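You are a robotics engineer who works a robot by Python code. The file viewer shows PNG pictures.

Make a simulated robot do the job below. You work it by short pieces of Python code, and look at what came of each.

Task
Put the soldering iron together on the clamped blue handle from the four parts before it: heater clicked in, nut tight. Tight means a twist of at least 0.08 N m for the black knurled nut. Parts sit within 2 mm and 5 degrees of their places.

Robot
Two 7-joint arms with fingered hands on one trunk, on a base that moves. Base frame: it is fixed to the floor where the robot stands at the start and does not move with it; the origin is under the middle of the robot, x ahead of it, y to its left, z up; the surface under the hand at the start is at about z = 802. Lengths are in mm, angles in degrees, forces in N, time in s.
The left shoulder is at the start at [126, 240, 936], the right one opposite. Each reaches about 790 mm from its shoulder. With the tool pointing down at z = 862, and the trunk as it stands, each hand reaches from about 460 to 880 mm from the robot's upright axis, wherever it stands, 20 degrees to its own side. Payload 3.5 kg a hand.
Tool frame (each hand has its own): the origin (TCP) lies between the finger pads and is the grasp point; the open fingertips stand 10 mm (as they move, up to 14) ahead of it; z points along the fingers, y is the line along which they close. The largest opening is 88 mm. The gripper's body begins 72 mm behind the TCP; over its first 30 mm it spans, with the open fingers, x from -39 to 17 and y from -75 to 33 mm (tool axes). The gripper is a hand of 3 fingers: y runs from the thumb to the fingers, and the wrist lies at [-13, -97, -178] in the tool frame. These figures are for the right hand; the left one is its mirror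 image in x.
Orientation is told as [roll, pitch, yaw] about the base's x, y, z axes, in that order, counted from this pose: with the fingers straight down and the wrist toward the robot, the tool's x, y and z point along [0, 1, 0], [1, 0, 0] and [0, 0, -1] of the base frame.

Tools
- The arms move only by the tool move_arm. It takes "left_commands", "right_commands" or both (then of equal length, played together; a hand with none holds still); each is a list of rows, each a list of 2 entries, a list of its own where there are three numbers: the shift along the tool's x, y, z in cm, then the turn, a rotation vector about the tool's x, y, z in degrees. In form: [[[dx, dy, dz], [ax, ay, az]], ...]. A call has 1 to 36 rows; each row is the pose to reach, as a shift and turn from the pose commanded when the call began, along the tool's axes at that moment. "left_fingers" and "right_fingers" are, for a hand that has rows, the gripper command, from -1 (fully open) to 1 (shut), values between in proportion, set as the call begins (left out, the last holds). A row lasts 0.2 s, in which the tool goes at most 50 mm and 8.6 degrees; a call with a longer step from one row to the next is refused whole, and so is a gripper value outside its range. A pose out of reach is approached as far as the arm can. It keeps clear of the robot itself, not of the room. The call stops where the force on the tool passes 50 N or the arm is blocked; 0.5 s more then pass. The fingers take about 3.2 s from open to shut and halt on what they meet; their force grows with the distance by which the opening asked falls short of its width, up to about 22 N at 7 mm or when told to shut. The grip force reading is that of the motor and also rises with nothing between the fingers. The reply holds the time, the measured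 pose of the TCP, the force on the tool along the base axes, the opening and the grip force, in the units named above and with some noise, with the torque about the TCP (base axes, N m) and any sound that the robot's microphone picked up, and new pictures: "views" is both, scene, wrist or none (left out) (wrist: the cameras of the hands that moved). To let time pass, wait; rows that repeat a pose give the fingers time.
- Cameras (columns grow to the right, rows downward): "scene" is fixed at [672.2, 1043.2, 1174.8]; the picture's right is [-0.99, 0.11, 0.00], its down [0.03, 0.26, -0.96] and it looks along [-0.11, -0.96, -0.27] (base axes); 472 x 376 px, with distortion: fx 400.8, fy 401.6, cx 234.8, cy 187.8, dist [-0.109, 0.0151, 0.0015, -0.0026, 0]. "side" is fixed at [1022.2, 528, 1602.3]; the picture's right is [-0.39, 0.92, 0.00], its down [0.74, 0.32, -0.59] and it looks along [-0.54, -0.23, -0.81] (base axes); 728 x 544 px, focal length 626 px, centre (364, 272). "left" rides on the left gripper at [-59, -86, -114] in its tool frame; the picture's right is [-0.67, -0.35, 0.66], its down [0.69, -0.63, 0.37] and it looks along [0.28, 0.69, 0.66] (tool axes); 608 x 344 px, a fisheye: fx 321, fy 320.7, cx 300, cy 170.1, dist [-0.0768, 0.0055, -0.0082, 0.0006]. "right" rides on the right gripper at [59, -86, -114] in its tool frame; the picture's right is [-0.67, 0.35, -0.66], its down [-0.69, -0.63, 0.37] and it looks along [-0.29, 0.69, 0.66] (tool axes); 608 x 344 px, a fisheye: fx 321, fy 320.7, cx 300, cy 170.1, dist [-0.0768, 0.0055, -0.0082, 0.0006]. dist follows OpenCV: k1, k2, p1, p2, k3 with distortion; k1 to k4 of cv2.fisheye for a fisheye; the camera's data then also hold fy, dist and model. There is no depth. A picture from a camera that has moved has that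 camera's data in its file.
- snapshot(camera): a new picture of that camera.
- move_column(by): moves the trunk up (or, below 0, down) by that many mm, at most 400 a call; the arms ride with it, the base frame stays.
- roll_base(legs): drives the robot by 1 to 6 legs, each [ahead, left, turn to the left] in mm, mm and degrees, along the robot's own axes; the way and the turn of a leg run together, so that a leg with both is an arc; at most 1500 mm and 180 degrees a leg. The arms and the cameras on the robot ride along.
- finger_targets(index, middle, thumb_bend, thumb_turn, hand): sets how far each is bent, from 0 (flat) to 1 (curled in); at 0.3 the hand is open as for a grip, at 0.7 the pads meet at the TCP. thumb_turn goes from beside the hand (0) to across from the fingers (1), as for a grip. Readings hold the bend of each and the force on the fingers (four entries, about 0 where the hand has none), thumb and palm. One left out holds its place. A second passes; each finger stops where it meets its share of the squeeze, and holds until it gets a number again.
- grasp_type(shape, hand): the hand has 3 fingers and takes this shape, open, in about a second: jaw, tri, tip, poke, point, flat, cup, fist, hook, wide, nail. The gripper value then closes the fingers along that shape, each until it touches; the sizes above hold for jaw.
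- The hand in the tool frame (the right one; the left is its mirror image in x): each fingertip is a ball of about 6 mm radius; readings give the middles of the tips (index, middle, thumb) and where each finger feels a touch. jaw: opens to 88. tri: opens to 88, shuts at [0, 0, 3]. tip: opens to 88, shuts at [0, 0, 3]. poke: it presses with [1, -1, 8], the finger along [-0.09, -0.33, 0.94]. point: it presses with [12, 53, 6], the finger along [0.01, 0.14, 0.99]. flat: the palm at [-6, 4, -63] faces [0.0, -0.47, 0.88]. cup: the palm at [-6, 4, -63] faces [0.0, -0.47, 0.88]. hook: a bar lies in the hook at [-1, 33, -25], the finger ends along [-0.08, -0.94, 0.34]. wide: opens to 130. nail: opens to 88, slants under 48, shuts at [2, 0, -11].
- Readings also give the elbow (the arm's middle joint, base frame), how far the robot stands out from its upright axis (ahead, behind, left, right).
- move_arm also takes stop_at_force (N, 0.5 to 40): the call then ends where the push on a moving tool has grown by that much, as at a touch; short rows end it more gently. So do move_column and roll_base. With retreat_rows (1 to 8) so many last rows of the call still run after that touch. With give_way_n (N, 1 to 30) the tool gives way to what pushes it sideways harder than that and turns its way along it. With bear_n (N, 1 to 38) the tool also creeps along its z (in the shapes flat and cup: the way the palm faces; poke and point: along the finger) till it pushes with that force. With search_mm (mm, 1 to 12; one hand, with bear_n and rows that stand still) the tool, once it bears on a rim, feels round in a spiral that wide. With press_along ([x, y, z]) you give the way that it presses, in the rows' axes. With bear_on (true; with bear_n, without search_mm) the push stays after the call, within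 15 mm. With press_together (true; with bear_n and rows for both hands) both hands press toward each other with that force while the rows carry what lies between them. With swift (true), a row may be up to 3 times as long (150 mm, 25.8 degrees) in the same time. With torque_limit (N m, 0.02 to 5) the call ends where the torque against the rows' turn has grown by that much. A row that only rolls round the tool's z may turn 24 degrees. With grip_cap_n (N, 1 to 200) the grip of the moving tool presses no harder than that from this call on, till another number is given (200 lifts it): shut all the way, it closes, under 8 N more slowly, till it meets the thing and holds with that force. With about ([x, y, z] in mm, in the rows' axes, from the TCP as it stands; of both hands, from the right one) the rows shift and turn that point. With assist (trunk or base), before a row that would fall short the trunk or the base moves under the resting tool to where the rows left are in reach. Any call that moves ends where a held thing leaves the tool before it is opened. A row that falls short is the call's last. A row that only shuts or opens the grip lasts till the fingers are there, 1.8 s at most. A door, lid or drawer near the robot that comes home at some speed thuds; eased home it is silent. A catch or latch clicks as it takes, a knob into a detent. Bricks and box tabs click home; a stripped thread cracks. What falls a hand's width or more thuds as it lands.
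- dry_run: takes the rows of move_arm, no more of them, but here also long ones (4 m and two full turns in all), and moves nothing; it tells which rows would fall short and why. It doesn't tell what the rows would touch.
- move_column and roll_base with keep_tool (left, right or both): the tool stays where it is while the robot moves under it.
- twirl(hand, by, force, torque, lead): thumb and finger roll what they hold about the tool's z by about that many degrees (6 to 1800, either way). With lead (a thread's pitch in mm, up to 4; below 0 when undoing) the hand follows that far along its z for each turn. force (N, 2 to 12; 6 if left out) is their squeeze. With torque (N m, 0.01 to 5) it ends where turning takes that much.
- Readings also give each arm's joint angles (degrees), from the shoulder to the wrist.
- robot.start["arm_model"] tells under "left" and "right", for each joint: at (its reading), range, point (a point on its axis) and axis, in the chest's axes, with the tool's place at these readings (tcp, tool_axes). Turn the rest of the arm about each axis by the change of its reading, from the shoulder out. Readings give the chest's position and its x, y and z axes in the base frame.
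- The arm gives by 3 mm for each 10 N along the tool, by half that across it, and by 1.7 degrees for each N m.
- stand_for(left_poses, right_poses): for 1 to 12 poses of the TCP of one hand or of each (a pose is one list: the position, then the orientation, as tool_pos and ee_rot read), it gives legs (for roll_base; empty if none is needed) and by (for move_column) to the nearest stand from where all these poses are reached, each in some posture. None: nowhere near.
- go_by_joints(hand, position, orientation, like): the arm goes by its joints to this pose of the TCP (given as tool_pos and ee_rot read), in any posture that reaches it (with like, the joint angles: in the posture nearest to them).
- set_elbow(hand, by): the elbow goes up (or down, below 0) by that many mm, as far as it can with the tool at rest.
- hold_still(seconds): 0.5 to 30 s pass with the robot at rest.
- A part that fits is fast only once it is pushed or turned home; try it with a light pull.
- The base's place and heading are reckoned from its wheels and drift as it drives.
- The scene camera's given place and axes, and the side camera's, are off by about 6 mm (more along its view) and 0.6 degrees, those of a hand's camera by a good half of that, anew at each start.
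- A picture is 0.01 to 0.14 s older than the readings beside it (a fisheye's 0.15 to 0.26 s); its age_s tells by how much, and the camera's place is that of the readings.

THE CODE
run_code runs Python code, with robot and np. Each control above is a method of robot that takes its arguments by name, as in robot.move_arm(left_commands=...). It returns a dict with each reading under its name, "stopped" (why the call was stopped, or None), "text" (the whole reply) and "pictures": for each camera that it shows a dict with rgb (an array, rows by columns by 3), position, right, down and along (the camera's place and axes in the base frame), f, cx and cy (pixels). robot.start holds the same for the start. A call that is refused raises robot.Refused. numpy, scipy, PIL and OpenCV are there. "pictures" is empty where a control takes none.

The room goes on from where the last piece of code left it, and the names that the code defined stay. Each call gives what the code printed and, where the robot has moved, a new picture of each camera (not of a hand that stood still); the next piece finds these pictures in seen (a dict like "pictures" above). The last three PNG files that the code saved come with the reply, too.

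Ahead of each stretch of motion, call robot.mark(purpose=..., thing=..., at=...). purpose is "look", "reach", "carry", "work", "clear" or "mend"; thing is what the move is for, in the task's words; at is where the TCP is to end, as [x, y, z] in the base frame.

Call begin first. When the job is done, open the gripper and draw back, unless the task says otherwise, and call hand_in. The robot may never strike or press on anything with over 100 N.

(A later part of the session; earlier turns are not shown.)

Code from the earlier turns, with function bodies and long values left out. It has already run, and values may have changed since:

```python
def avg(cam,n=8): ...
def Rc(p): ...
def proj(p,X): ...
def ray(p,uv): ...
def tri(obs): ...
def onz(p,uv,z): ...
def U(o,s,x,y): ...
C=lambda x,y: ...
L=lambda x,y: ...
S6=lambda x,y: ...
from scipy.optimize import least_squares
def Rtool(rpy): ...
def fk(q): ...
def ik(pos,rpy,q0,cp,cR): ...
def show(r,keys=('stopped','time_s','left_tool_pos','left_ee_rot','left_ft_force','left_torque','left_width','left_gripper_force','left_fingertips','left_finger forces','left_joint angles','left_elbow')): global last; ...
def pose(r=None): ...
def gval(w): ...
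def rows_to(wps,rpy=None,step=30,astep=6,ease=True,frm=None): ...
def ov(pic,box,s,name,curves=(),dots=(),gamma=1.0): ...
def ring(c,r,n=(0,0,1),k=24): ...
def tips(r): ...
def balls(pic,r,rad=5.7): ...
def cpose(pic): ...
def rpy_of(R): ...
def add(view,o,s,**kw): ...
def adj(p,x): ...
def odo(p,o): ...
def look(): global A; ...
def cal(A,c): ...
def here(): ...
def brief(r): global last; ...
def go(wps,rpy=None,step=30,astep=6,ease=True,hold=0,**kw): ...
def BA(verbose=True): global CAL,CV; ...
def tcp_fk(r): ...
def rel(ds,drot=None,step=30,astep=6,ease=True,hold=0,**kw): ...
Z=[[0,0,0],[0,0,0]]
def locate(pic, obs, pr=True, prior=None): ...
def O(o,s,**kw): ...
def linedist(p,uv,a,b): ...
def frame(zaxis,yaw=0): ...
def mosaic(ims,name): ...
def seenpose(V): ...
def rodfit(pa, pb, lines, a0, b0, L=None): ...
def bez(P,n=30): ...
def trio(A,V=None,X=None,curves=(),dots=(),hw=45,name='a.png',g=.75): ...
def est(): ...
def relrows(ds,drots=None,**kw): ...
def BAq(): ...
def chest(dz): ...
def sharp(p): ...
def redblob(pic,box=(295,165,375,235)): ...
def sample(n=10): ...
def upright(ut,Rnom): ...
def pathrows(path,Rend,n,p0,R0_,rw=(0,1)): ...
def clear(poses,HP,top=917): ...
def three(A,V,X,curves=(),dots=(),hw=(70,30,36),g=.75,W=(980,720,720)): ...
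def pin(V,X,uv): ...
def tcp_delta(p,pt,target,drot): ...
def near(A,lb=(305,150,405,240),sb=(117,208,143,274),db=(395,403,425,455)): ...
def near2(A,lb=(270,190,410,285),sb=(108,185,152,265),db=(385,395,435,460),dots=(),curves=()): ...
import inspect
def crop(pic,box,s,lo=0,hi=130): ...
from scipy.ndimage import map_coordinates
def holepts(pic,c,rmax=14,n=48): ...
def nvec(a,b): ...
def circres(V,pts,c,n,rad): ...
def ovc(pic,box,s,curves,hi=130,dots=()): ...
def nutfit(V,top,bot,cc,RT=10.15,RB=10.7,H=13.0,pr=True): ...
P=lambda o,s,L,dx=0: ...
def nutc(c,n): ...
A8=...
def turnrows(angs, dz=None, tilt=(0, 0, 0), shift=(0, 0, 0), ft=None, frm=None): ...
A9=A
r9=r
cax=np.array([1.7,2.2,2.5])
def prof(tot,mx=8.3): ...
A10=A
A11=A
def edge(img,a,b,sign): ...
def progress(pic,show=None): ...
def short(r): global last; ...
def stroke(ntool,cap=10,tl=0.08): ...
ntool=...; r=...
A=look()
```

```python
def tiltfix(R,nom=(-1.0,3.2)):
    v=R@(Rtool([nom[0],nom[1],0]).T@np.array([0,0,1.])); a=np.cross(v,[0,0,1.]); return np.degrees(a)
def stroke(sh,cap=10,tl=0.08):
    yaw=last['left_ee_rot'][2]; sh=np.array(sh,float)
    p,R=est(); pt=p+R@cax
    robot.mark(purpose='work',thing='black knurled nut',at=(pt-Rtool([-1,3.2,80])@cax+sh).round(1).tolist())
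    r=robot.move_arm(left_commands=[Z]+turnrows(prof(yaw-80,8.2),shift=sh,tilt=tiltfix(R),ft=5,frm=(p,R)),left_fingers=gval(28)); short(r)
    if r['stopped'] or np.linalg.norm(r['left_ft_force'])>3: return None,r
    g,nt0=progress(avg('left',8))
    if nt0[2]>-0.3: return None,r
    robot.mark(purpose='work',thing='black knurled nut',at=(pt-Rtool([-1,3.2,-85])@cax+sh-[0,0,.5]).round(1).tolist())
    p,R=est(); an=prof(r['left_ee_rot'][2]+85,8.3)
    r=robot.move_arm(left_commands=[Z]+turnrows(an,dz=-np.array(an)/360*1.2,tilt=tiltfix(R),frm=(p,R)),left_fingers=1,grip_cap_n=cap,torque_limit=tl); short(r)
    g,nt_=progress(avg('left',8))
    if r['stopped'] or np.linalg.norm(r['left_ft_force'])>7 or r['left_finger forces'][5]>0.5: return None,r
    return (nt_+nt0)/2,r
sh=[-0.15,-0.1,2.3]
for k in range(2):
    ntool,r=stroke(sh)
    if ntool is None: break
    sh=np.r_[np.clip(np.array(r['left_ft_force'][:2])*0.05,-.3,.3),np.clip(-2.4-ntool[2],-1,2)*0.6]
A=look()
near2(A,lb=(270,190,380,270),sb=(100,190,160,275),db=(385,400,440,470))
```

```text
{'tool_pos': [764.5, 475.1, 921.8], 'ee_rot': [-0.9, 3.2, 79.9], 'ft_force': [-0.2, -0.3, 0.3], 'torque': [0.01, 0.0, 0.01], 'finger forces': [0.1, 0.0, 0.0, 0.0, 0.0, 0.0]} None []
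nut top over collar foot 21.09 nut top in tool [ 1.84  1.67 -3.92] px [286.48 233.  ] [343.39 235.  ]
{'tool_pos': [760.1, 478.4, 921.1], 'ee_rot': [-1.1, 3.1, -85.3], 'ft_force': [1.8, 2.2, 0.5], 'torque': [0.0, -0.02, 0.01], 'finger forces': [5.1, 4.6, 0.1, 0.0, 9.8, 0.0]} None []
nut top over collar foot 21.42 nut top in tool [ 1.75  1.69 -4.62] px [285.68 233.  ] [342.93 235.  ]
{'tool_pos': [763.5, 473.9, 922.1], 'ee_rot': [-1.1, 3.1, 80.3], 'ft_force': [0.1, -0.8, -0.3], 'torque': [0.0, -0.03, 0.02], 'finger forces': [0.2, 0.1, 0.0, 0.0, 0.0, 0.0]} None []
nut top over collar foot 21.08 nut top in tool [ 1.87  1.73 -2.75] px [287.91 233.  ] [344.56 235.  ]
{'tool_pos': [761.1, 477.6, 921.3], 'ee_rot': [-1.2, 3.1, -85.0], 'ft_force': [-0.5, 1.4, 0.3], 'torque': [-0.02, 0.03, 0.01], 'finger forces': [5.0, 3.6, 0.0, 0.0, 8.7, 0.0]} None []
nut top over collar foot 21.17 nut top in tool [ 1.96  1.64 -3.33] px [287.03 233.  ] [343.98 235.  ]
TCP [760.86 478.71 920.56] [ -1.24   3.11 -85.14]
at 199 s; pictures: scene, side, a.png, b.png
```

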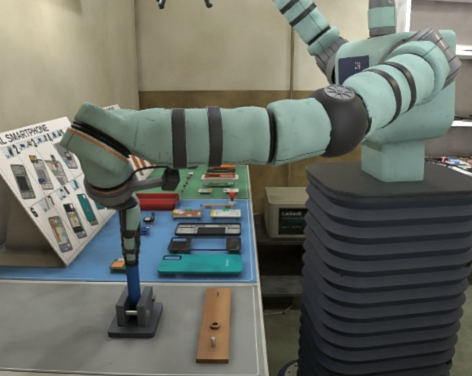

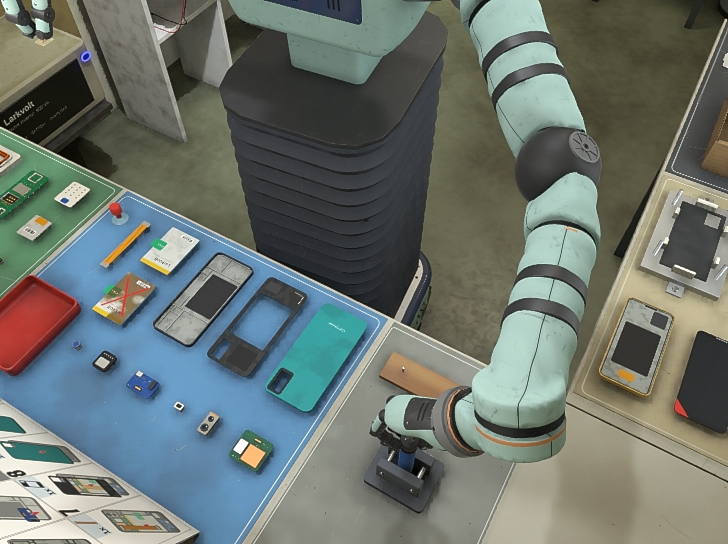

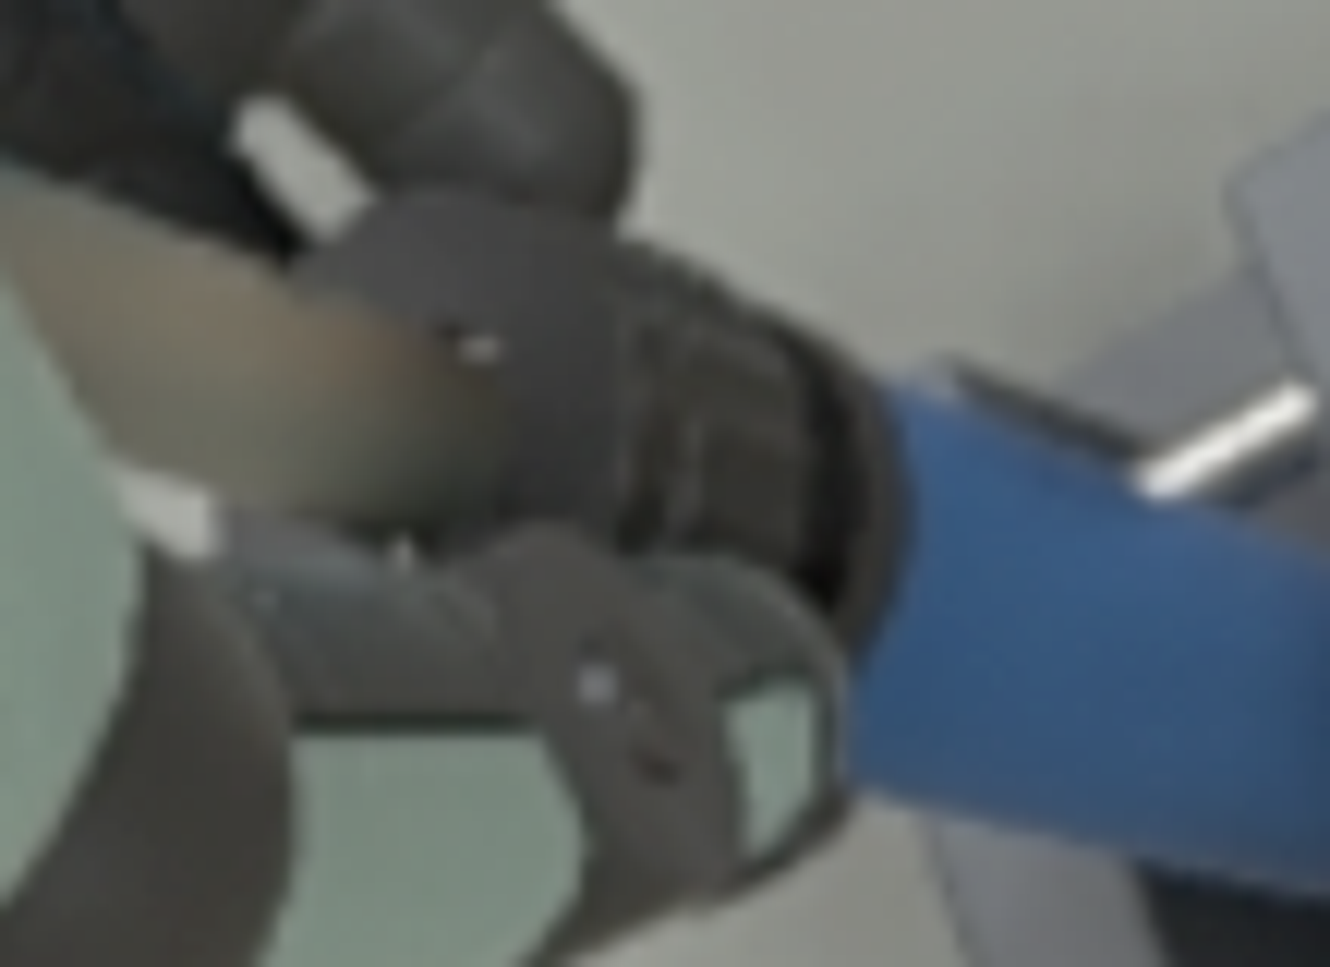

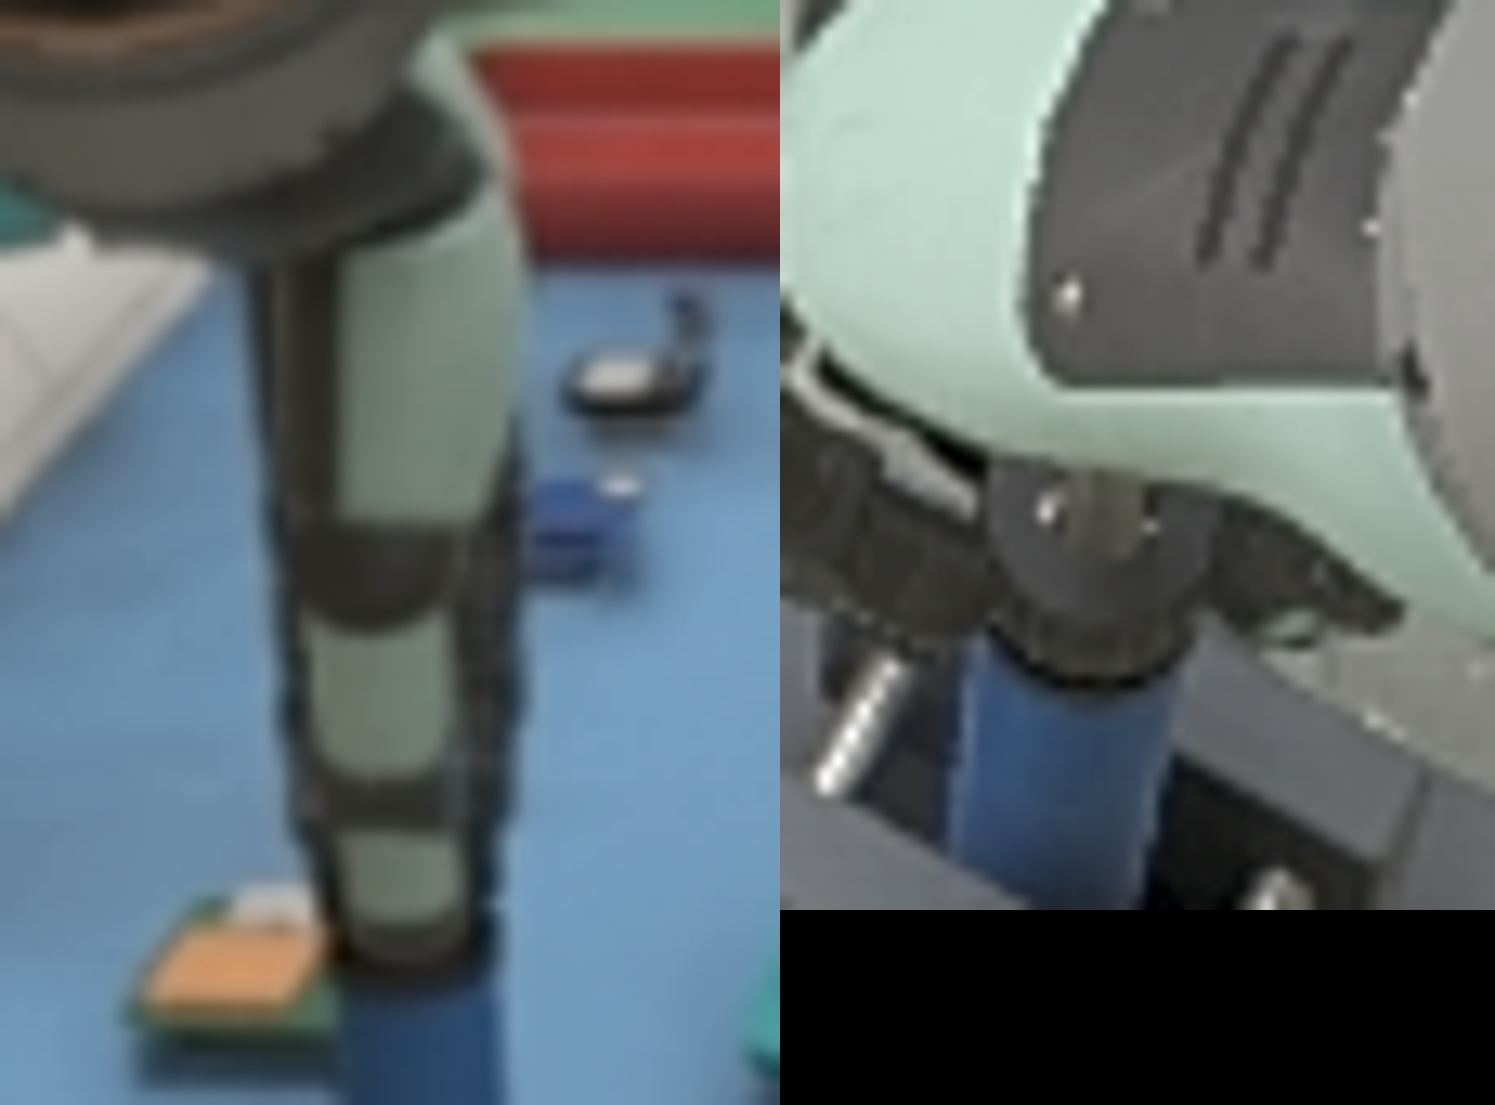

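```python
for k in range(3):
    ntool,r=stroke(sh)
    if ntool is None: break
    sh=np.r_[np.clip(np.array(r['left_ft_force'][:2])*0.05,-.3,.3),np.clip(-2.7-ntool[2],-1,2)*0.6]
brief(r)
A=look()
near2(A,lb=(270,190,380,270),sb=(100,190,160,275),db=(385,400,440,470))
```

```text
{'tool_pos': [763.6, 473.3, 921.9], 'ee_rot': [-0.9, 2.8, 80.1], 'ft_force': [0.1, -0.5, -0.6], 'torque': [-0.01, -0.05, 0.02], 'finger forces': [0.1, 0.1, 0.0, 0.0, 0.0, 0.1]} None []
nut top over collar foot 20.39 nut top in tool [ 2.21  1.55 -2.38] px [287.97 233.  ] [344.14 235.  ]
{'tool_pos': [759.6, 477.9, 922.5], 'ee_rot': [-0.7, 2.9, -85.4], 'ft_force': [-3.3, -0.6, 0.0], 'torque': [0.03, 0.03, 0.01], 'finger forces': [4.0, 4.2, 0.1, 0.1, 8.6, 0.0]} None []
nut top over collar foot 20.54 nut top in tool [ 2.81  1.14 -2.97] px [286.59 233.  ] [343.38 235.  ]
{'tool_pos': [763.9, 473.3, 922.1], 'ee_rot': [-0.6, 3.3, 80.3], 'ft_force': [0.9, -0.8, -0.9], 'torque': [-0.02, -0.01, -0.02], 'finger forces': [0.0, 0.0, 0.0, 0.1, 0.0, 0.1]} None []
nut top over collar foot 20.09 nut top in tool [ 1.19  2.22 -2.64] px [289.02 233.  ] [343.88 235.  ]
{'tool_pos': [761.9, 477.5, 920.8], 'ee_rot': [-0.9, 3.0, -84.9], 'ft_force': [3.1, -0.3, 0.0], 'torque': [-0.07, 0.01, 0.01], 'finger forces': [6.4, 4.9, 0.1, 0.0, 8.8, 0.0]} None []
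nut top over collar foot 19.74 nut top in tool [ 2.6   1.29 -2.15] px [287.85 233.  ] [343.47 235.  ]
{'tool_pos': [764.1, 475.0, 920.1], 'ee_rot': [-0.8, 2.6, 79.9], 'ft_force': [0.1, 0.3, 0.2], 'torque': [0.03, 0.0, 0.0], 'finger forces': [0.0, 0.0, 0.0, 0.0, 0.0, 0.0]} None []
nut top over collar foot 19.99 nut top in tool [ 1.71  1.87 -2.84] px [288.04 233.  ] [343.51 235.  ]
{'tool_pos': [760.8, 477.2, 920.4], 'ee_rot': [-1.0, 3.2, -85.3], 'ft_force': [-2.4, -3.3, 0.4], 'torque': [-0.01, -0.04, 0.01], 'finger forces': [4.2, 4.6, 0.1, 0.0, 6.7, 0.0]} None []
nut top over collar foot 19.60 nut top in tool [ 2.59  1.21 -2.62] px [287.27 233.  ] [342.87 235.  ]
time_s: 233.6
left_tool_pos: [760.8, 477.2, 920.4]
left_ee_rot: [-1.0, 3.2, -85.3]
left_ft_force: [-2.4, -3.3, 0.4]
left_torque: [-0.01, -0.04, 0.01]
left_width: 17.9
left_gripper_force: 10.0
left_bend: [0.63, 0.62, 0.62, 1.0]
left_finger forces: [4.2, 4.6, 0.1, 0.0, 6.7, 0.0]
left_fingertips: [[-5.9, 14.3, 2.9], [8.8, 15.1, 2.6], [0.0, -13.4, 2.3]]
left_touch: [[-2.7, 11.3, 2.9], [7.5, 10.5, 2.3], [1.2, -9.4, 1.3]]
left_joint angles: [60.4, 52.2, -39.0, 44.5, 135.3, -106.5, -53.9]
left joints allow a turn about the tool's z of: [10.0, -170.0]
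TCP [760.42 479.37 918.61] [ -0.94   3.22 -85.31]
at 234 s; pictures: scene, left, side, a.png, b.png
```

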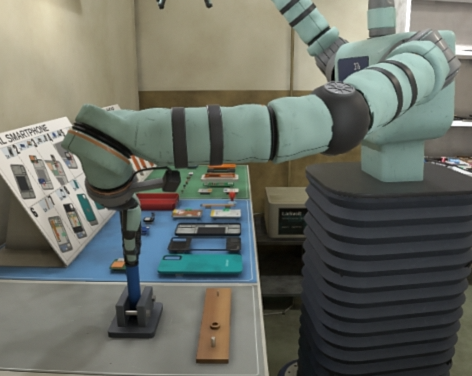

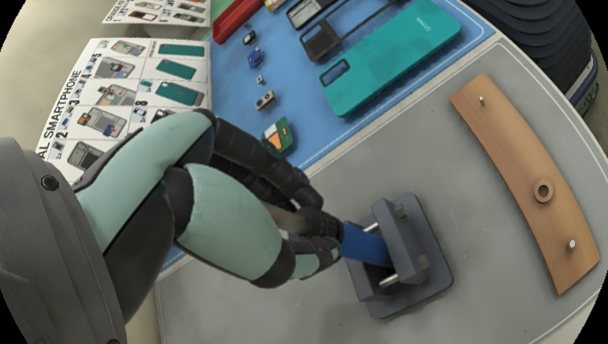

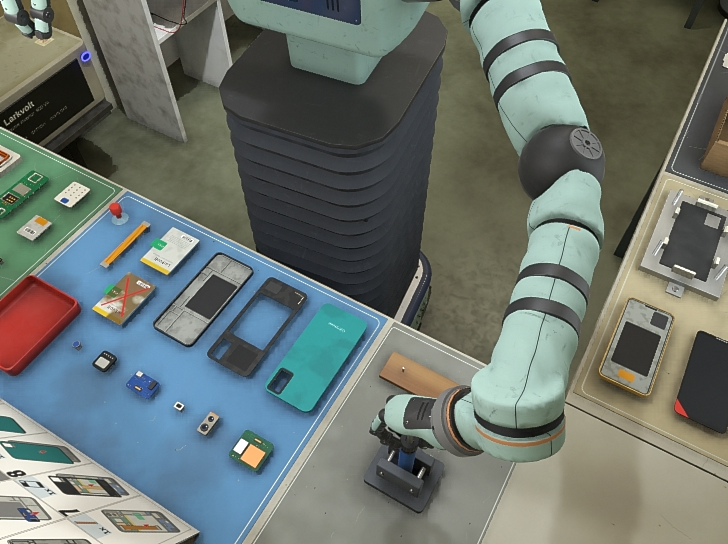

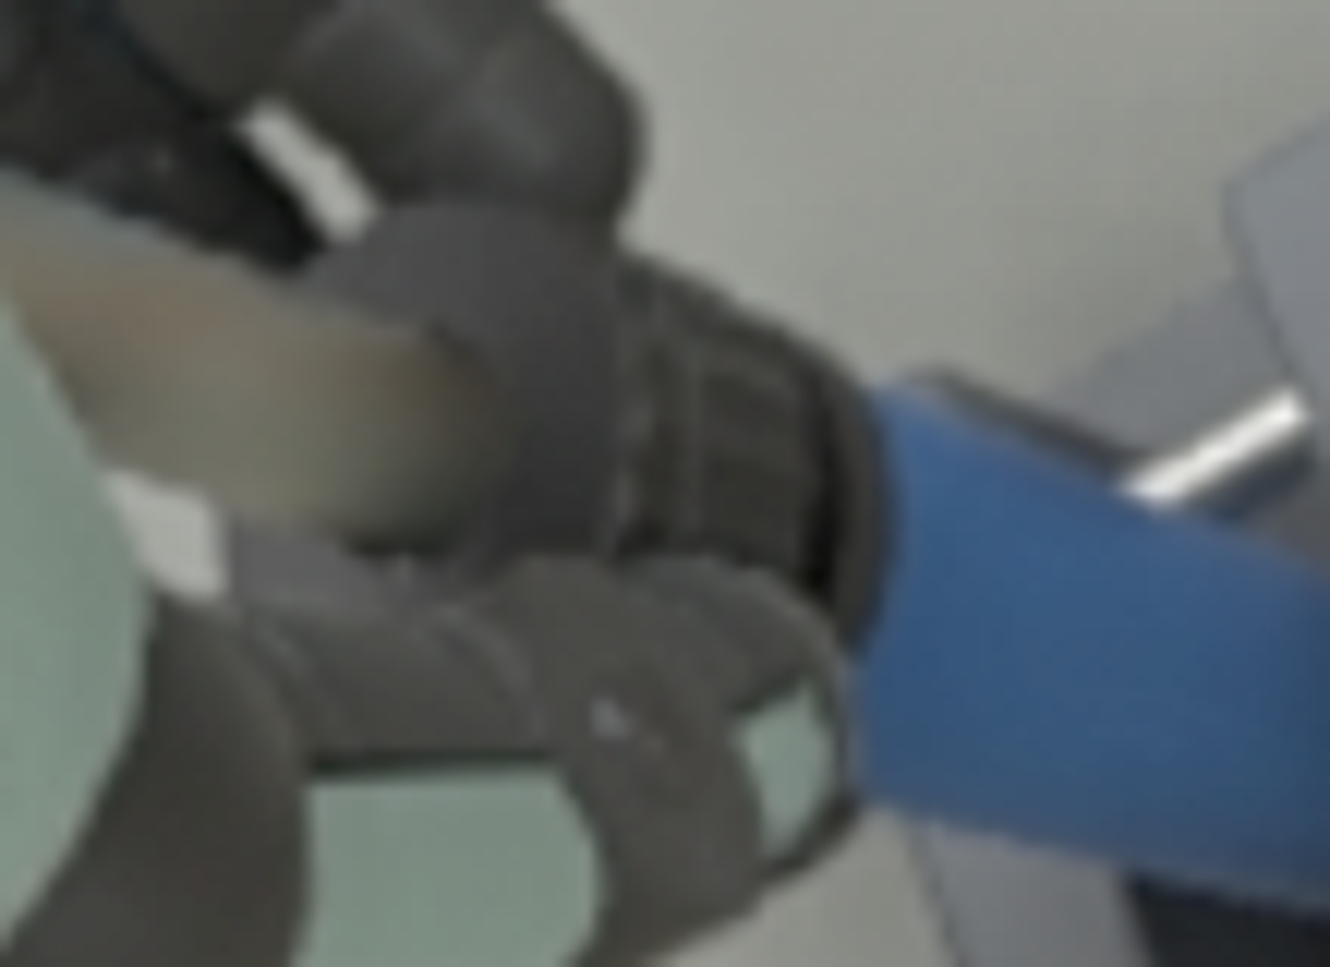

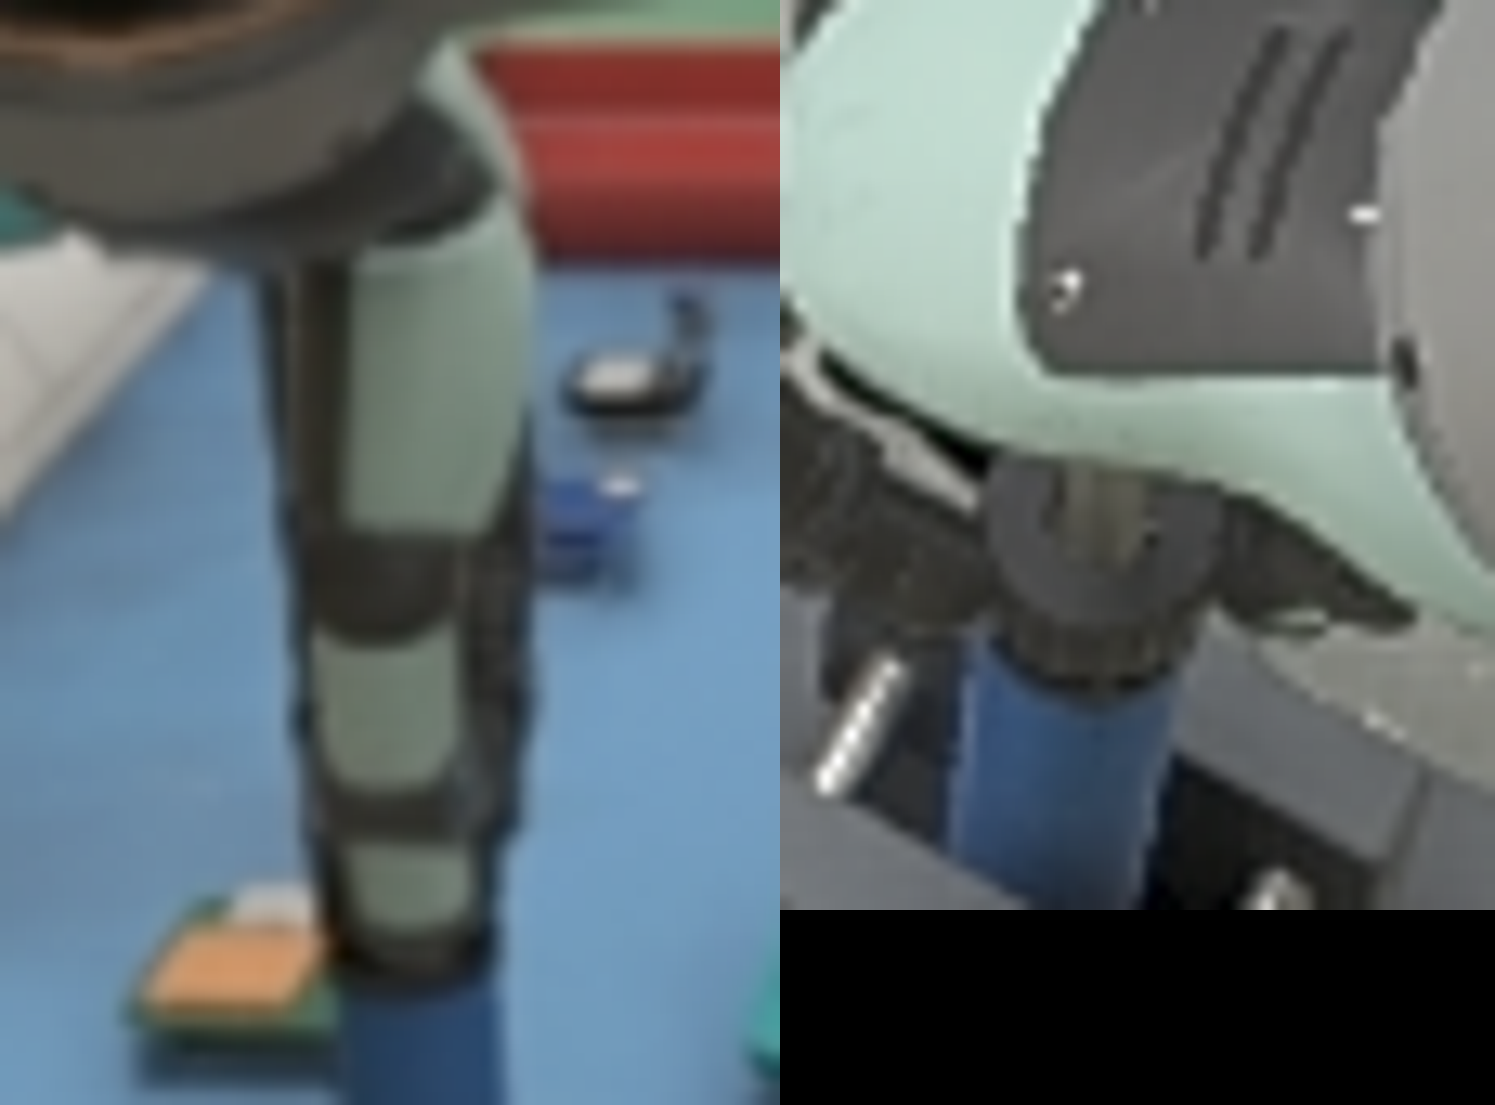

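```python
src=inspect.getsource(stroke).replace("an=prof(r['left_ee_rot'][2]+85,8.3)","an=prof(r['left_ee_rot'][2]+85,6.3)")
exec(src)
for k in range(3):
    ntool,r=stroke(sh,tl=0.065)
    if ntool is None or r['left_torque'][2]>0.06: break
    sh=np.r_[np.clip(np.array(r['left_ft_force'][:2])*0.05,-.3,.3),np.clip(-2.7-ntool[2],-1,2)*0.6]
brief(r)
A=look()
near2(A,lb=(270,190,380,270),sb=(100,190,160,275),db=(385,400,440,470))
```

```text
{'tool_pos': [764.1, 473.5, 920.5], 'ee_rot': [-1.0, 3.1, 80.3], 'ft_force': [0.3, -0.6, 0.1], 'torque': [0.02, -0.01, -0.01], 'finger forces': [0.0, 0.1, 0.0, 0.0, 0.0, 0.0]} None []
nut top over collar foot 19.50 nut top in tool [ 1.2   2.18 -3.06] px [288.46 233.  ] [342.76 235.  ]
{'tool_pos': [762.2, 477.2, 919.3], 'ee_rot': [-1.1, 2.7, -62.5], 'ft_force': [2.3, 0.4, 0.5], 'torque': [0.03, -0.02, 0.1], 'finger forces': [5.2, 6.7, 0.0, 0.0, 9.3, 0.0]} stopped in row 25 (left hand): the torque grew by the amount asked; the commanded pose is now the measured one []
nut top over collar foot 19.14 nut top in tool [ 2.02  1.69 -2.58] px [287.94 233.  ] [342.7 235. ]
time_s: 245.9
left_tool_pos: [762.2, 477.2, 919.3]
left_ee_rot: [-1.1, 2.7, -62.5]
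left_ft_force: [2.3, 0.4, 0.5]
left_torque: [0.03, -0.02, 0.1]
left_width: 16.8
left_gripper_force: 10.1
left_bend: [0.62, 0.63, 0.63, 1.0]
left_finger forces: [5.2, 6.7, 0.0, 0.0, 9.3, 0.0]
left_fingertips: [[-3.8, 14.9, 2.7], [8.9, 13.9, 3.1], [-0.6, -12.4, 2.2]]
left_touch: [[-4.2, 10.7, 3.2], [7.4, 11.2, 4.6], [0.5, -8.8, 2.3]]
left_joint angles: [53.3, 60.4, -41.0, 61.8, 127.6, -83.5, -37.0]
left joints allow a turn about the tool's z of: [30.0, -150.0]
stopped in row 25 (left hand): the torque grew by the amount asked; the commanded pose is now the measured one
TCP [760.87 476.85 918.57] [ -1.18   2.65 -62.48]
at 246 s; pictures: scene, left, side, a.png, b.png
```

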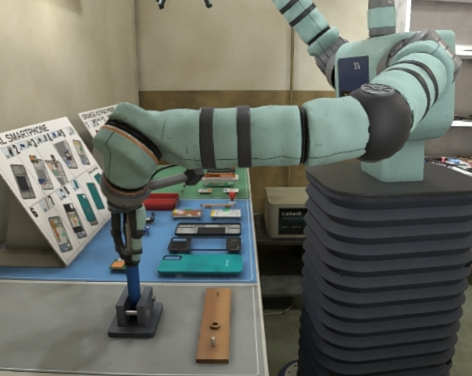

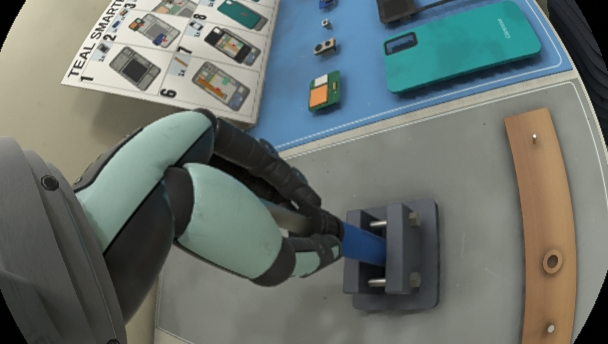

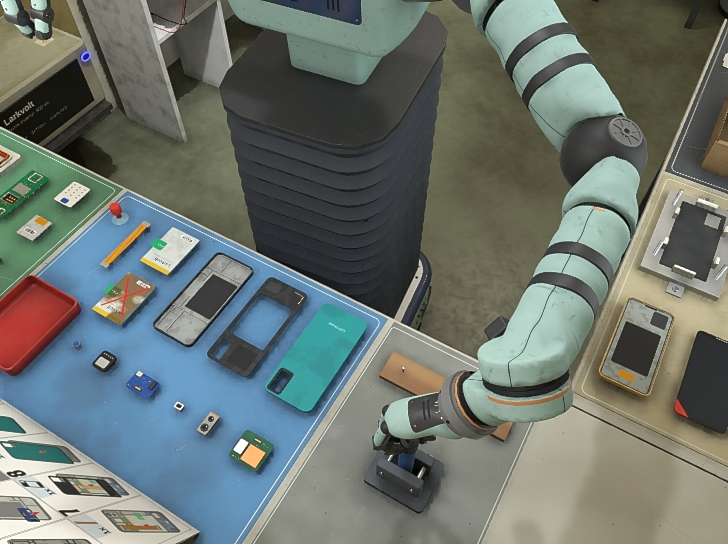

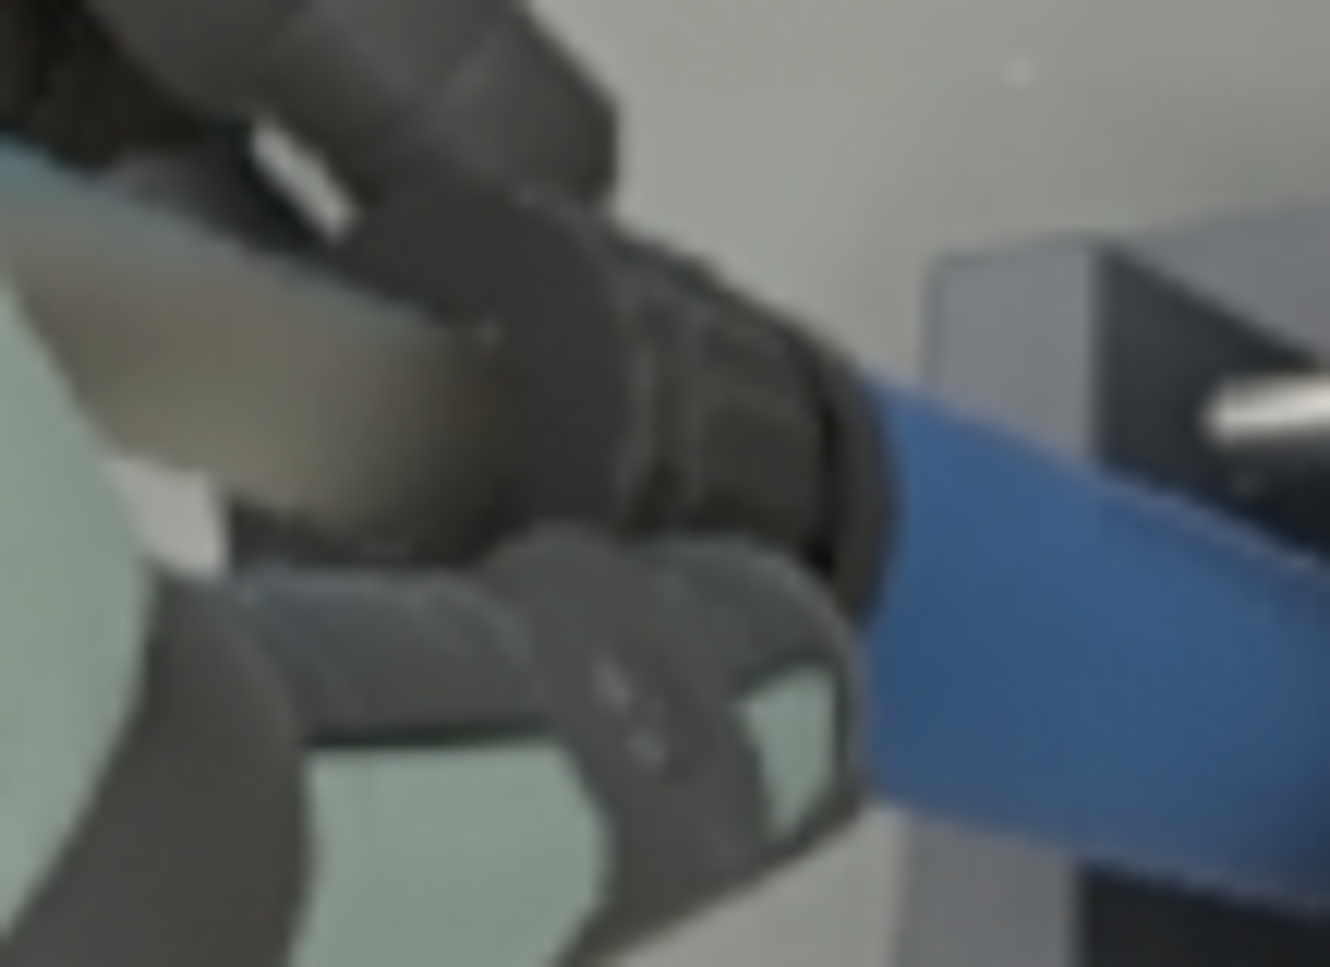

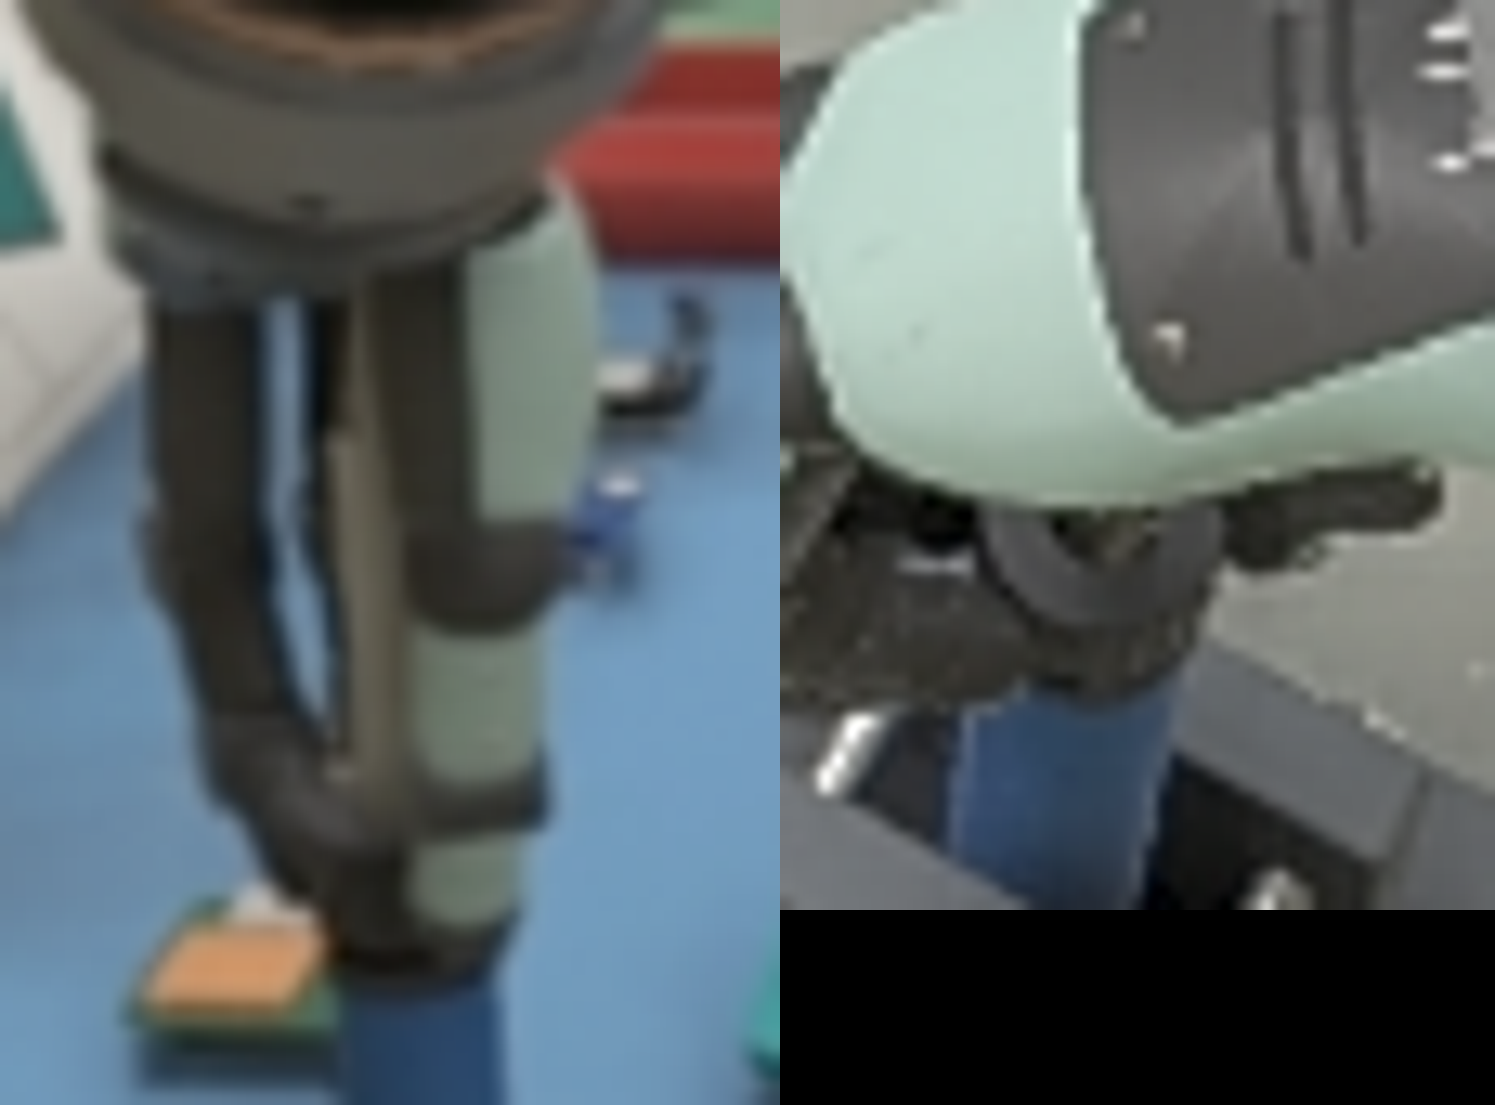

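```python
def axtorque(r):
    R=Rtool(r['left_ee_rot']); d=R@cax/1000
    return (np.array(r['left_torque'])-np.cross(d,r['left_ft_force']))[2]
robot.mark(purpose='work',thing='black knurled nut',at=[761.3,477.3,919.2])
r=robot.move_arm(left_commands=turnrows([1,2,3,4,5,6]),left_fingers=1,grip_cap_n=13,torque_limit=0.04); short(r)
T=[axtorque(r)]
for k in range(3):
    r=robot.hold_still(seconds=0.5); short(r); T.append(axtorque(r))
print(np.round(T,3),np.mean(T)); print(r['text'])
```

```text
{'tool_pos': [762.3, 477.3, 919.3], 'ee_rot': [-1.0, 3.0, -68.0], 'ft_force': [1.9, -0.9, 0.8], 'torque': [-0.02, -0.04, 0.12], 'finger forces': [6.4, 7.7, 0.0, 0.1, 11.8, 0.2]} None []
{'tool_pos': [762.1, 477.5, 919.5], 'ee_rot': [-1.0, 3.0, -68.0], 'ft_force': [0.4, -1.3, 0.3], 'torque': [0.01, -0.03, 0.09], 'finger forces': [7.0, 7.0, 0.0, 0.0, 11.7, 0.0]} None []
{'tool_pos': [762.1, 477.4, 919.5], 'ee_rot': [-1.0, 3.0, -68.0], 'ft_force': [-0.5, -1.0, 0.0], 'torque': [-0.04, -0.02, 0.15], 'finger forces': [6.2, 7.5, 0.0, 0.0, 12.4, 0.0]} None []
{'tool_pos': [761.7, 477.2, 919.5], 'ee_rot': [-1.0, 3.0, -68.0], 'ft_force': [-1.3, -1.4, -0.1], 'torque': [-0.01, -0.03, 0.1], 'finger forces': [6.0, 7.1, 0.0, 0.1, 12.2, 0.0]} None []
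[0.12 0.09 0.15 0.1 ] 0.11749354058409994
time_s: 248.9
left_tool_pos: [761.7, 477.2, 919.5]
left_ee_rot: [-1.0, 3.0, -68.0]
left_ft_force: [-1.3, -1.4, -0.1]
left_mean force: [-0.55, -1.59, 0.25]
left_torque: [-0.01, -0.03, 0.1]
left_width: 15.7
left_gripper_force: 13.2
left_shape: jaw
left_bend: [0.63, 0.62, 0.64, 1.0]
left_finger forces: [6.0, 7.1, 0.0, 0.1, 12.2, 0.0]
left_fingertips: [[-6.3, 13.9, 2.9], [8.9, 13.9, 4.1], [-0.6, -12.4, 2.2]]
left_touch: [[-3.2, 11.1, 3.2], [8.4, 11.2, 3.5], [0.6, -9.0, 1.8]]
left_joint angles: [54.9, 58.6, -40.8, 58.0, 130.0, -88.7, -41.7]
left_elbow: [454.9, 563.4, 1119.7]
right_tool_pos: [676.9, 126.8, 1324.1]
right_ee_rot: [0.1, 0.0, -0.2]
right_ft_force: [-0.7, 0.6, 0.7]
right_mean force: [-0.53, -0.02, 0.07]
right_torque: [-0.02, 0.04, -0.01]
right_width: 87.9
right_gripper_force: 0.1
right_shape: jaw
right_bend: [0.3, 0.3, 0.3, 0.97]
right_finger forces: [0.1, 0.1, 0.0, 0.0, 0.1, 0.1]
right_fingertips: [[5.4, 49.3, 2.2], [-8.1, 49.6, 3.7], [0.5, -49.8, 1.3]]
right_joint angles: [143.7, 40.2, -95.1, 79.7, -102.7, 95.9, -141.3]
right_elbow: [442.4, -138.1, 1454.3]
trunk travel left (down, up): [-271.0, 184.0]
robot x, y, heading: [196.1, 111.6, -0.1]
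stands out: [600.0, 261.0, 526.0, 315.0]
chest position: [197.6, 110.4, 1194.5]
chest axes: [[0.9956, 0.0, -0.0936], [0.0, 1.0, -0.001], [0.0936, 0.001, 0.9956]]
at 249 s; pictures: scene, left, side
```

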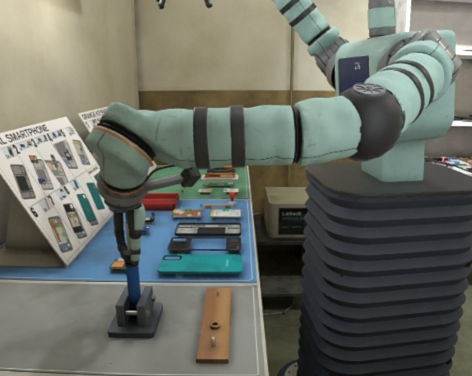

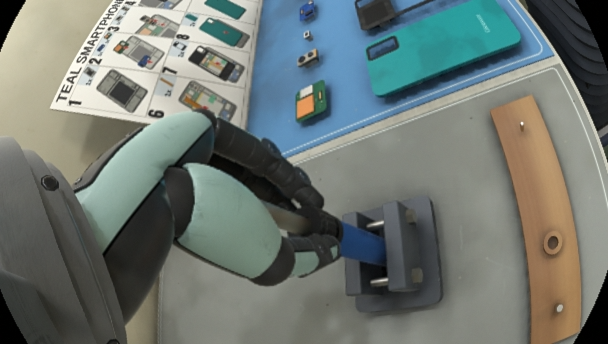

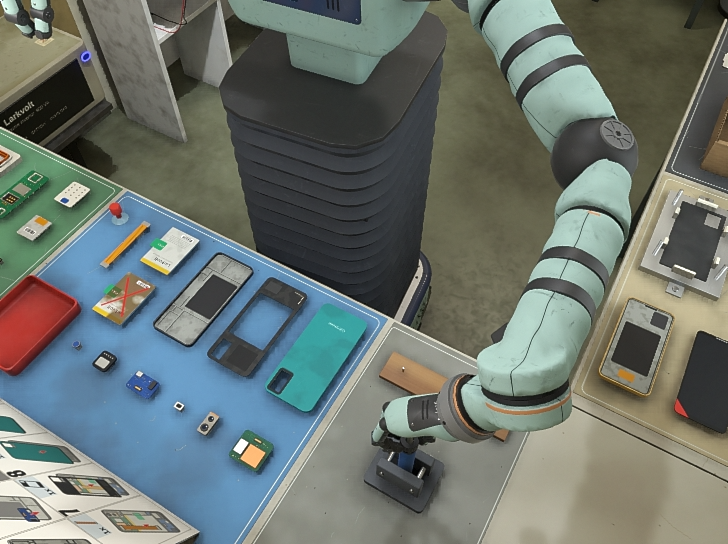

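```python
robot.mark(purpose='work',thing='black knurled nut',at=[761.6,477.5,919.3])
r=robot.move_arm(left_commands=turnrows([1,2.2,3.4,4.6,5.8,7,8]),torque_limit=0.04); short(r)
T=[axtorque(r)]
for k in range(3):
    r=robot.hold_still(seconds=0.5); short(r); T.append(axtorque(r))
print(np.round(T,3),np.mean(T))
```

```text
{'tool_pos': [762.5, 477.7, 919.6], 'ee_rot': [-1.0, 3.0, -76.1], 'ft_force': [-1.0, -1.4, 0.4], 'torque': [-0.03, -0.04, 0.04], 'finger forces': [7.9, 6.1, 0.0, 0.1, 10.7, 0.0]} None []
{'tool_pos': [762.4, 477.6, 919.6], 'ee_rot': [-1.0, 3.0, -76.1], 'ft_force': [0.5, -1.6, -0.1], 'torque': [-0.06, -0.02, 0.07], 'finger forces': [7.6, 6.3, 0.1, 0.0, 10.8, 0.1]} None []
{'tool_pos': [762.4, 477.7, 919.5], 'ee_rot': [-1.0, 3.0, -76.1], 'ft_force': [0.6, -1.4, 1.1], 'torque': [-0.02, -0.02, 0.08], 'finger forces': [7.6, 6.6, 0.0, 0.1, 10.7, 0.0]} None []
{'tool_pos': [762.4, 477.7, 919.4], 'ee_rot': [-1.0, 3.0, -76.1], 'ft_force': [0.1, -2.5, 0.4], 'torque': [-0.06, -0.01, 0.06], 'finger forces': [7.6, 6.6, 0.0, 0.1, 10.6, 0.2]} None []
[0.04 0.07 0.08 0.07] 0.06604837918763322
at 253 s; pictures: scene, left, side
```

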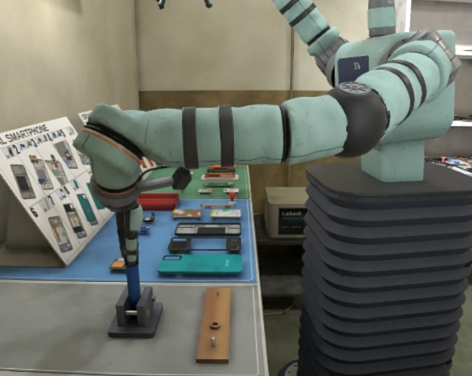

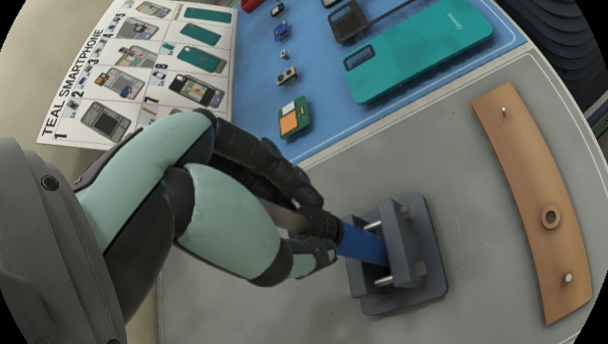

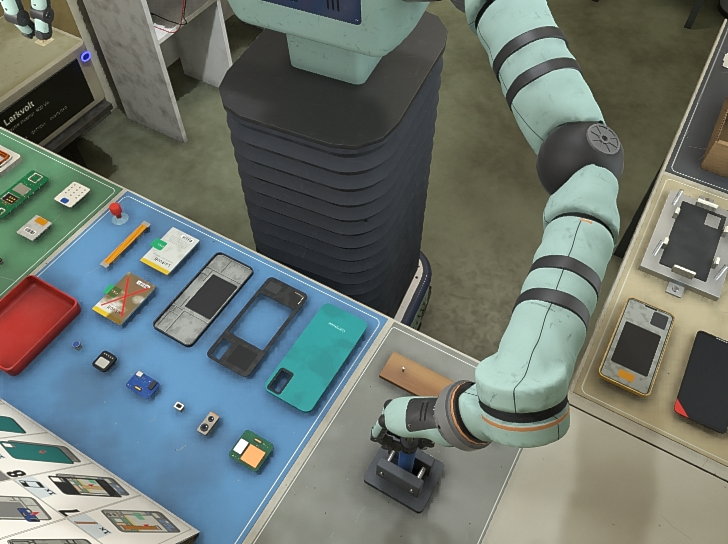

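```python
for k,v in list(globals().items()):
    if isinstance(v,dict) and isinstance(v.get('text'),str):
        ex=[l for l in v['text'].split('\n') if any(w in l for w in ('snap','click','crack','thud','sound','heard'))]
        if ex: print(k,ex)
print([k for k in r.keys()])
Aprev=A
A=look()
B=(272,192,352,262)
mosaic([crop(Aprev['left'],B,9,0,110),crop(A['left'],B,9,0,110)],'a.png')
mosaic([crop(Aprev['side'],(390,425,430,465),18,0,110),crop(A['side'],(390,425,430,465),18,0,110)],'b.png')
progress(A['left']); print(r['left_fingertips'],r['left_touch'],r['left_width'],r['left_gripper_force'])
```

```text
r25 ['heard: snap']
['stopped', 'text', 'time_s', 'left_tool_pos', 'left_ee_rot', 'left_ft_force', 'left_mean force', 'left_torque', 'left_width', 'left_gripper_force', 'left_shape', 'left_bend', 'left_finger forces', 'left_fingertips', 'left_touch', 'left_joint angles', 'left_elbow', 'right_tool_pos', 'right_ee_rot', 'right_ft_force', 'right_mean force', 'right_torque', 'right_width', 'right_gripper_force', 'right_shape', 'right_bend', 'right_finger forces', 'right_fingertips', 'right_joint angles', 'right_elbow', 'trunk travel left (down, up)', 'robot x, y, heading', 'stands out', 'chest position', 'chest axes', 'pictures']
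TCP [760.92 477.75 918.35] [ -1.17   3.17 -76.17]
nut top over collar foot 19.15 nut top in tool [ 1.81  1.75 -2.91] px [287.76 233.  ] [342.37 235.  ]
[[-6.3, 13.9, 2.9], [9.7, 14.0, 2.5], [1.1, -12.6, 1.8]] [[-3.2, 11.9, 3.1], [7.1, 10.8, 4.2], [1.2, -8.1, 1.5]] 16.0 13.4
at 253 s; pictures: a.png, b.png
```

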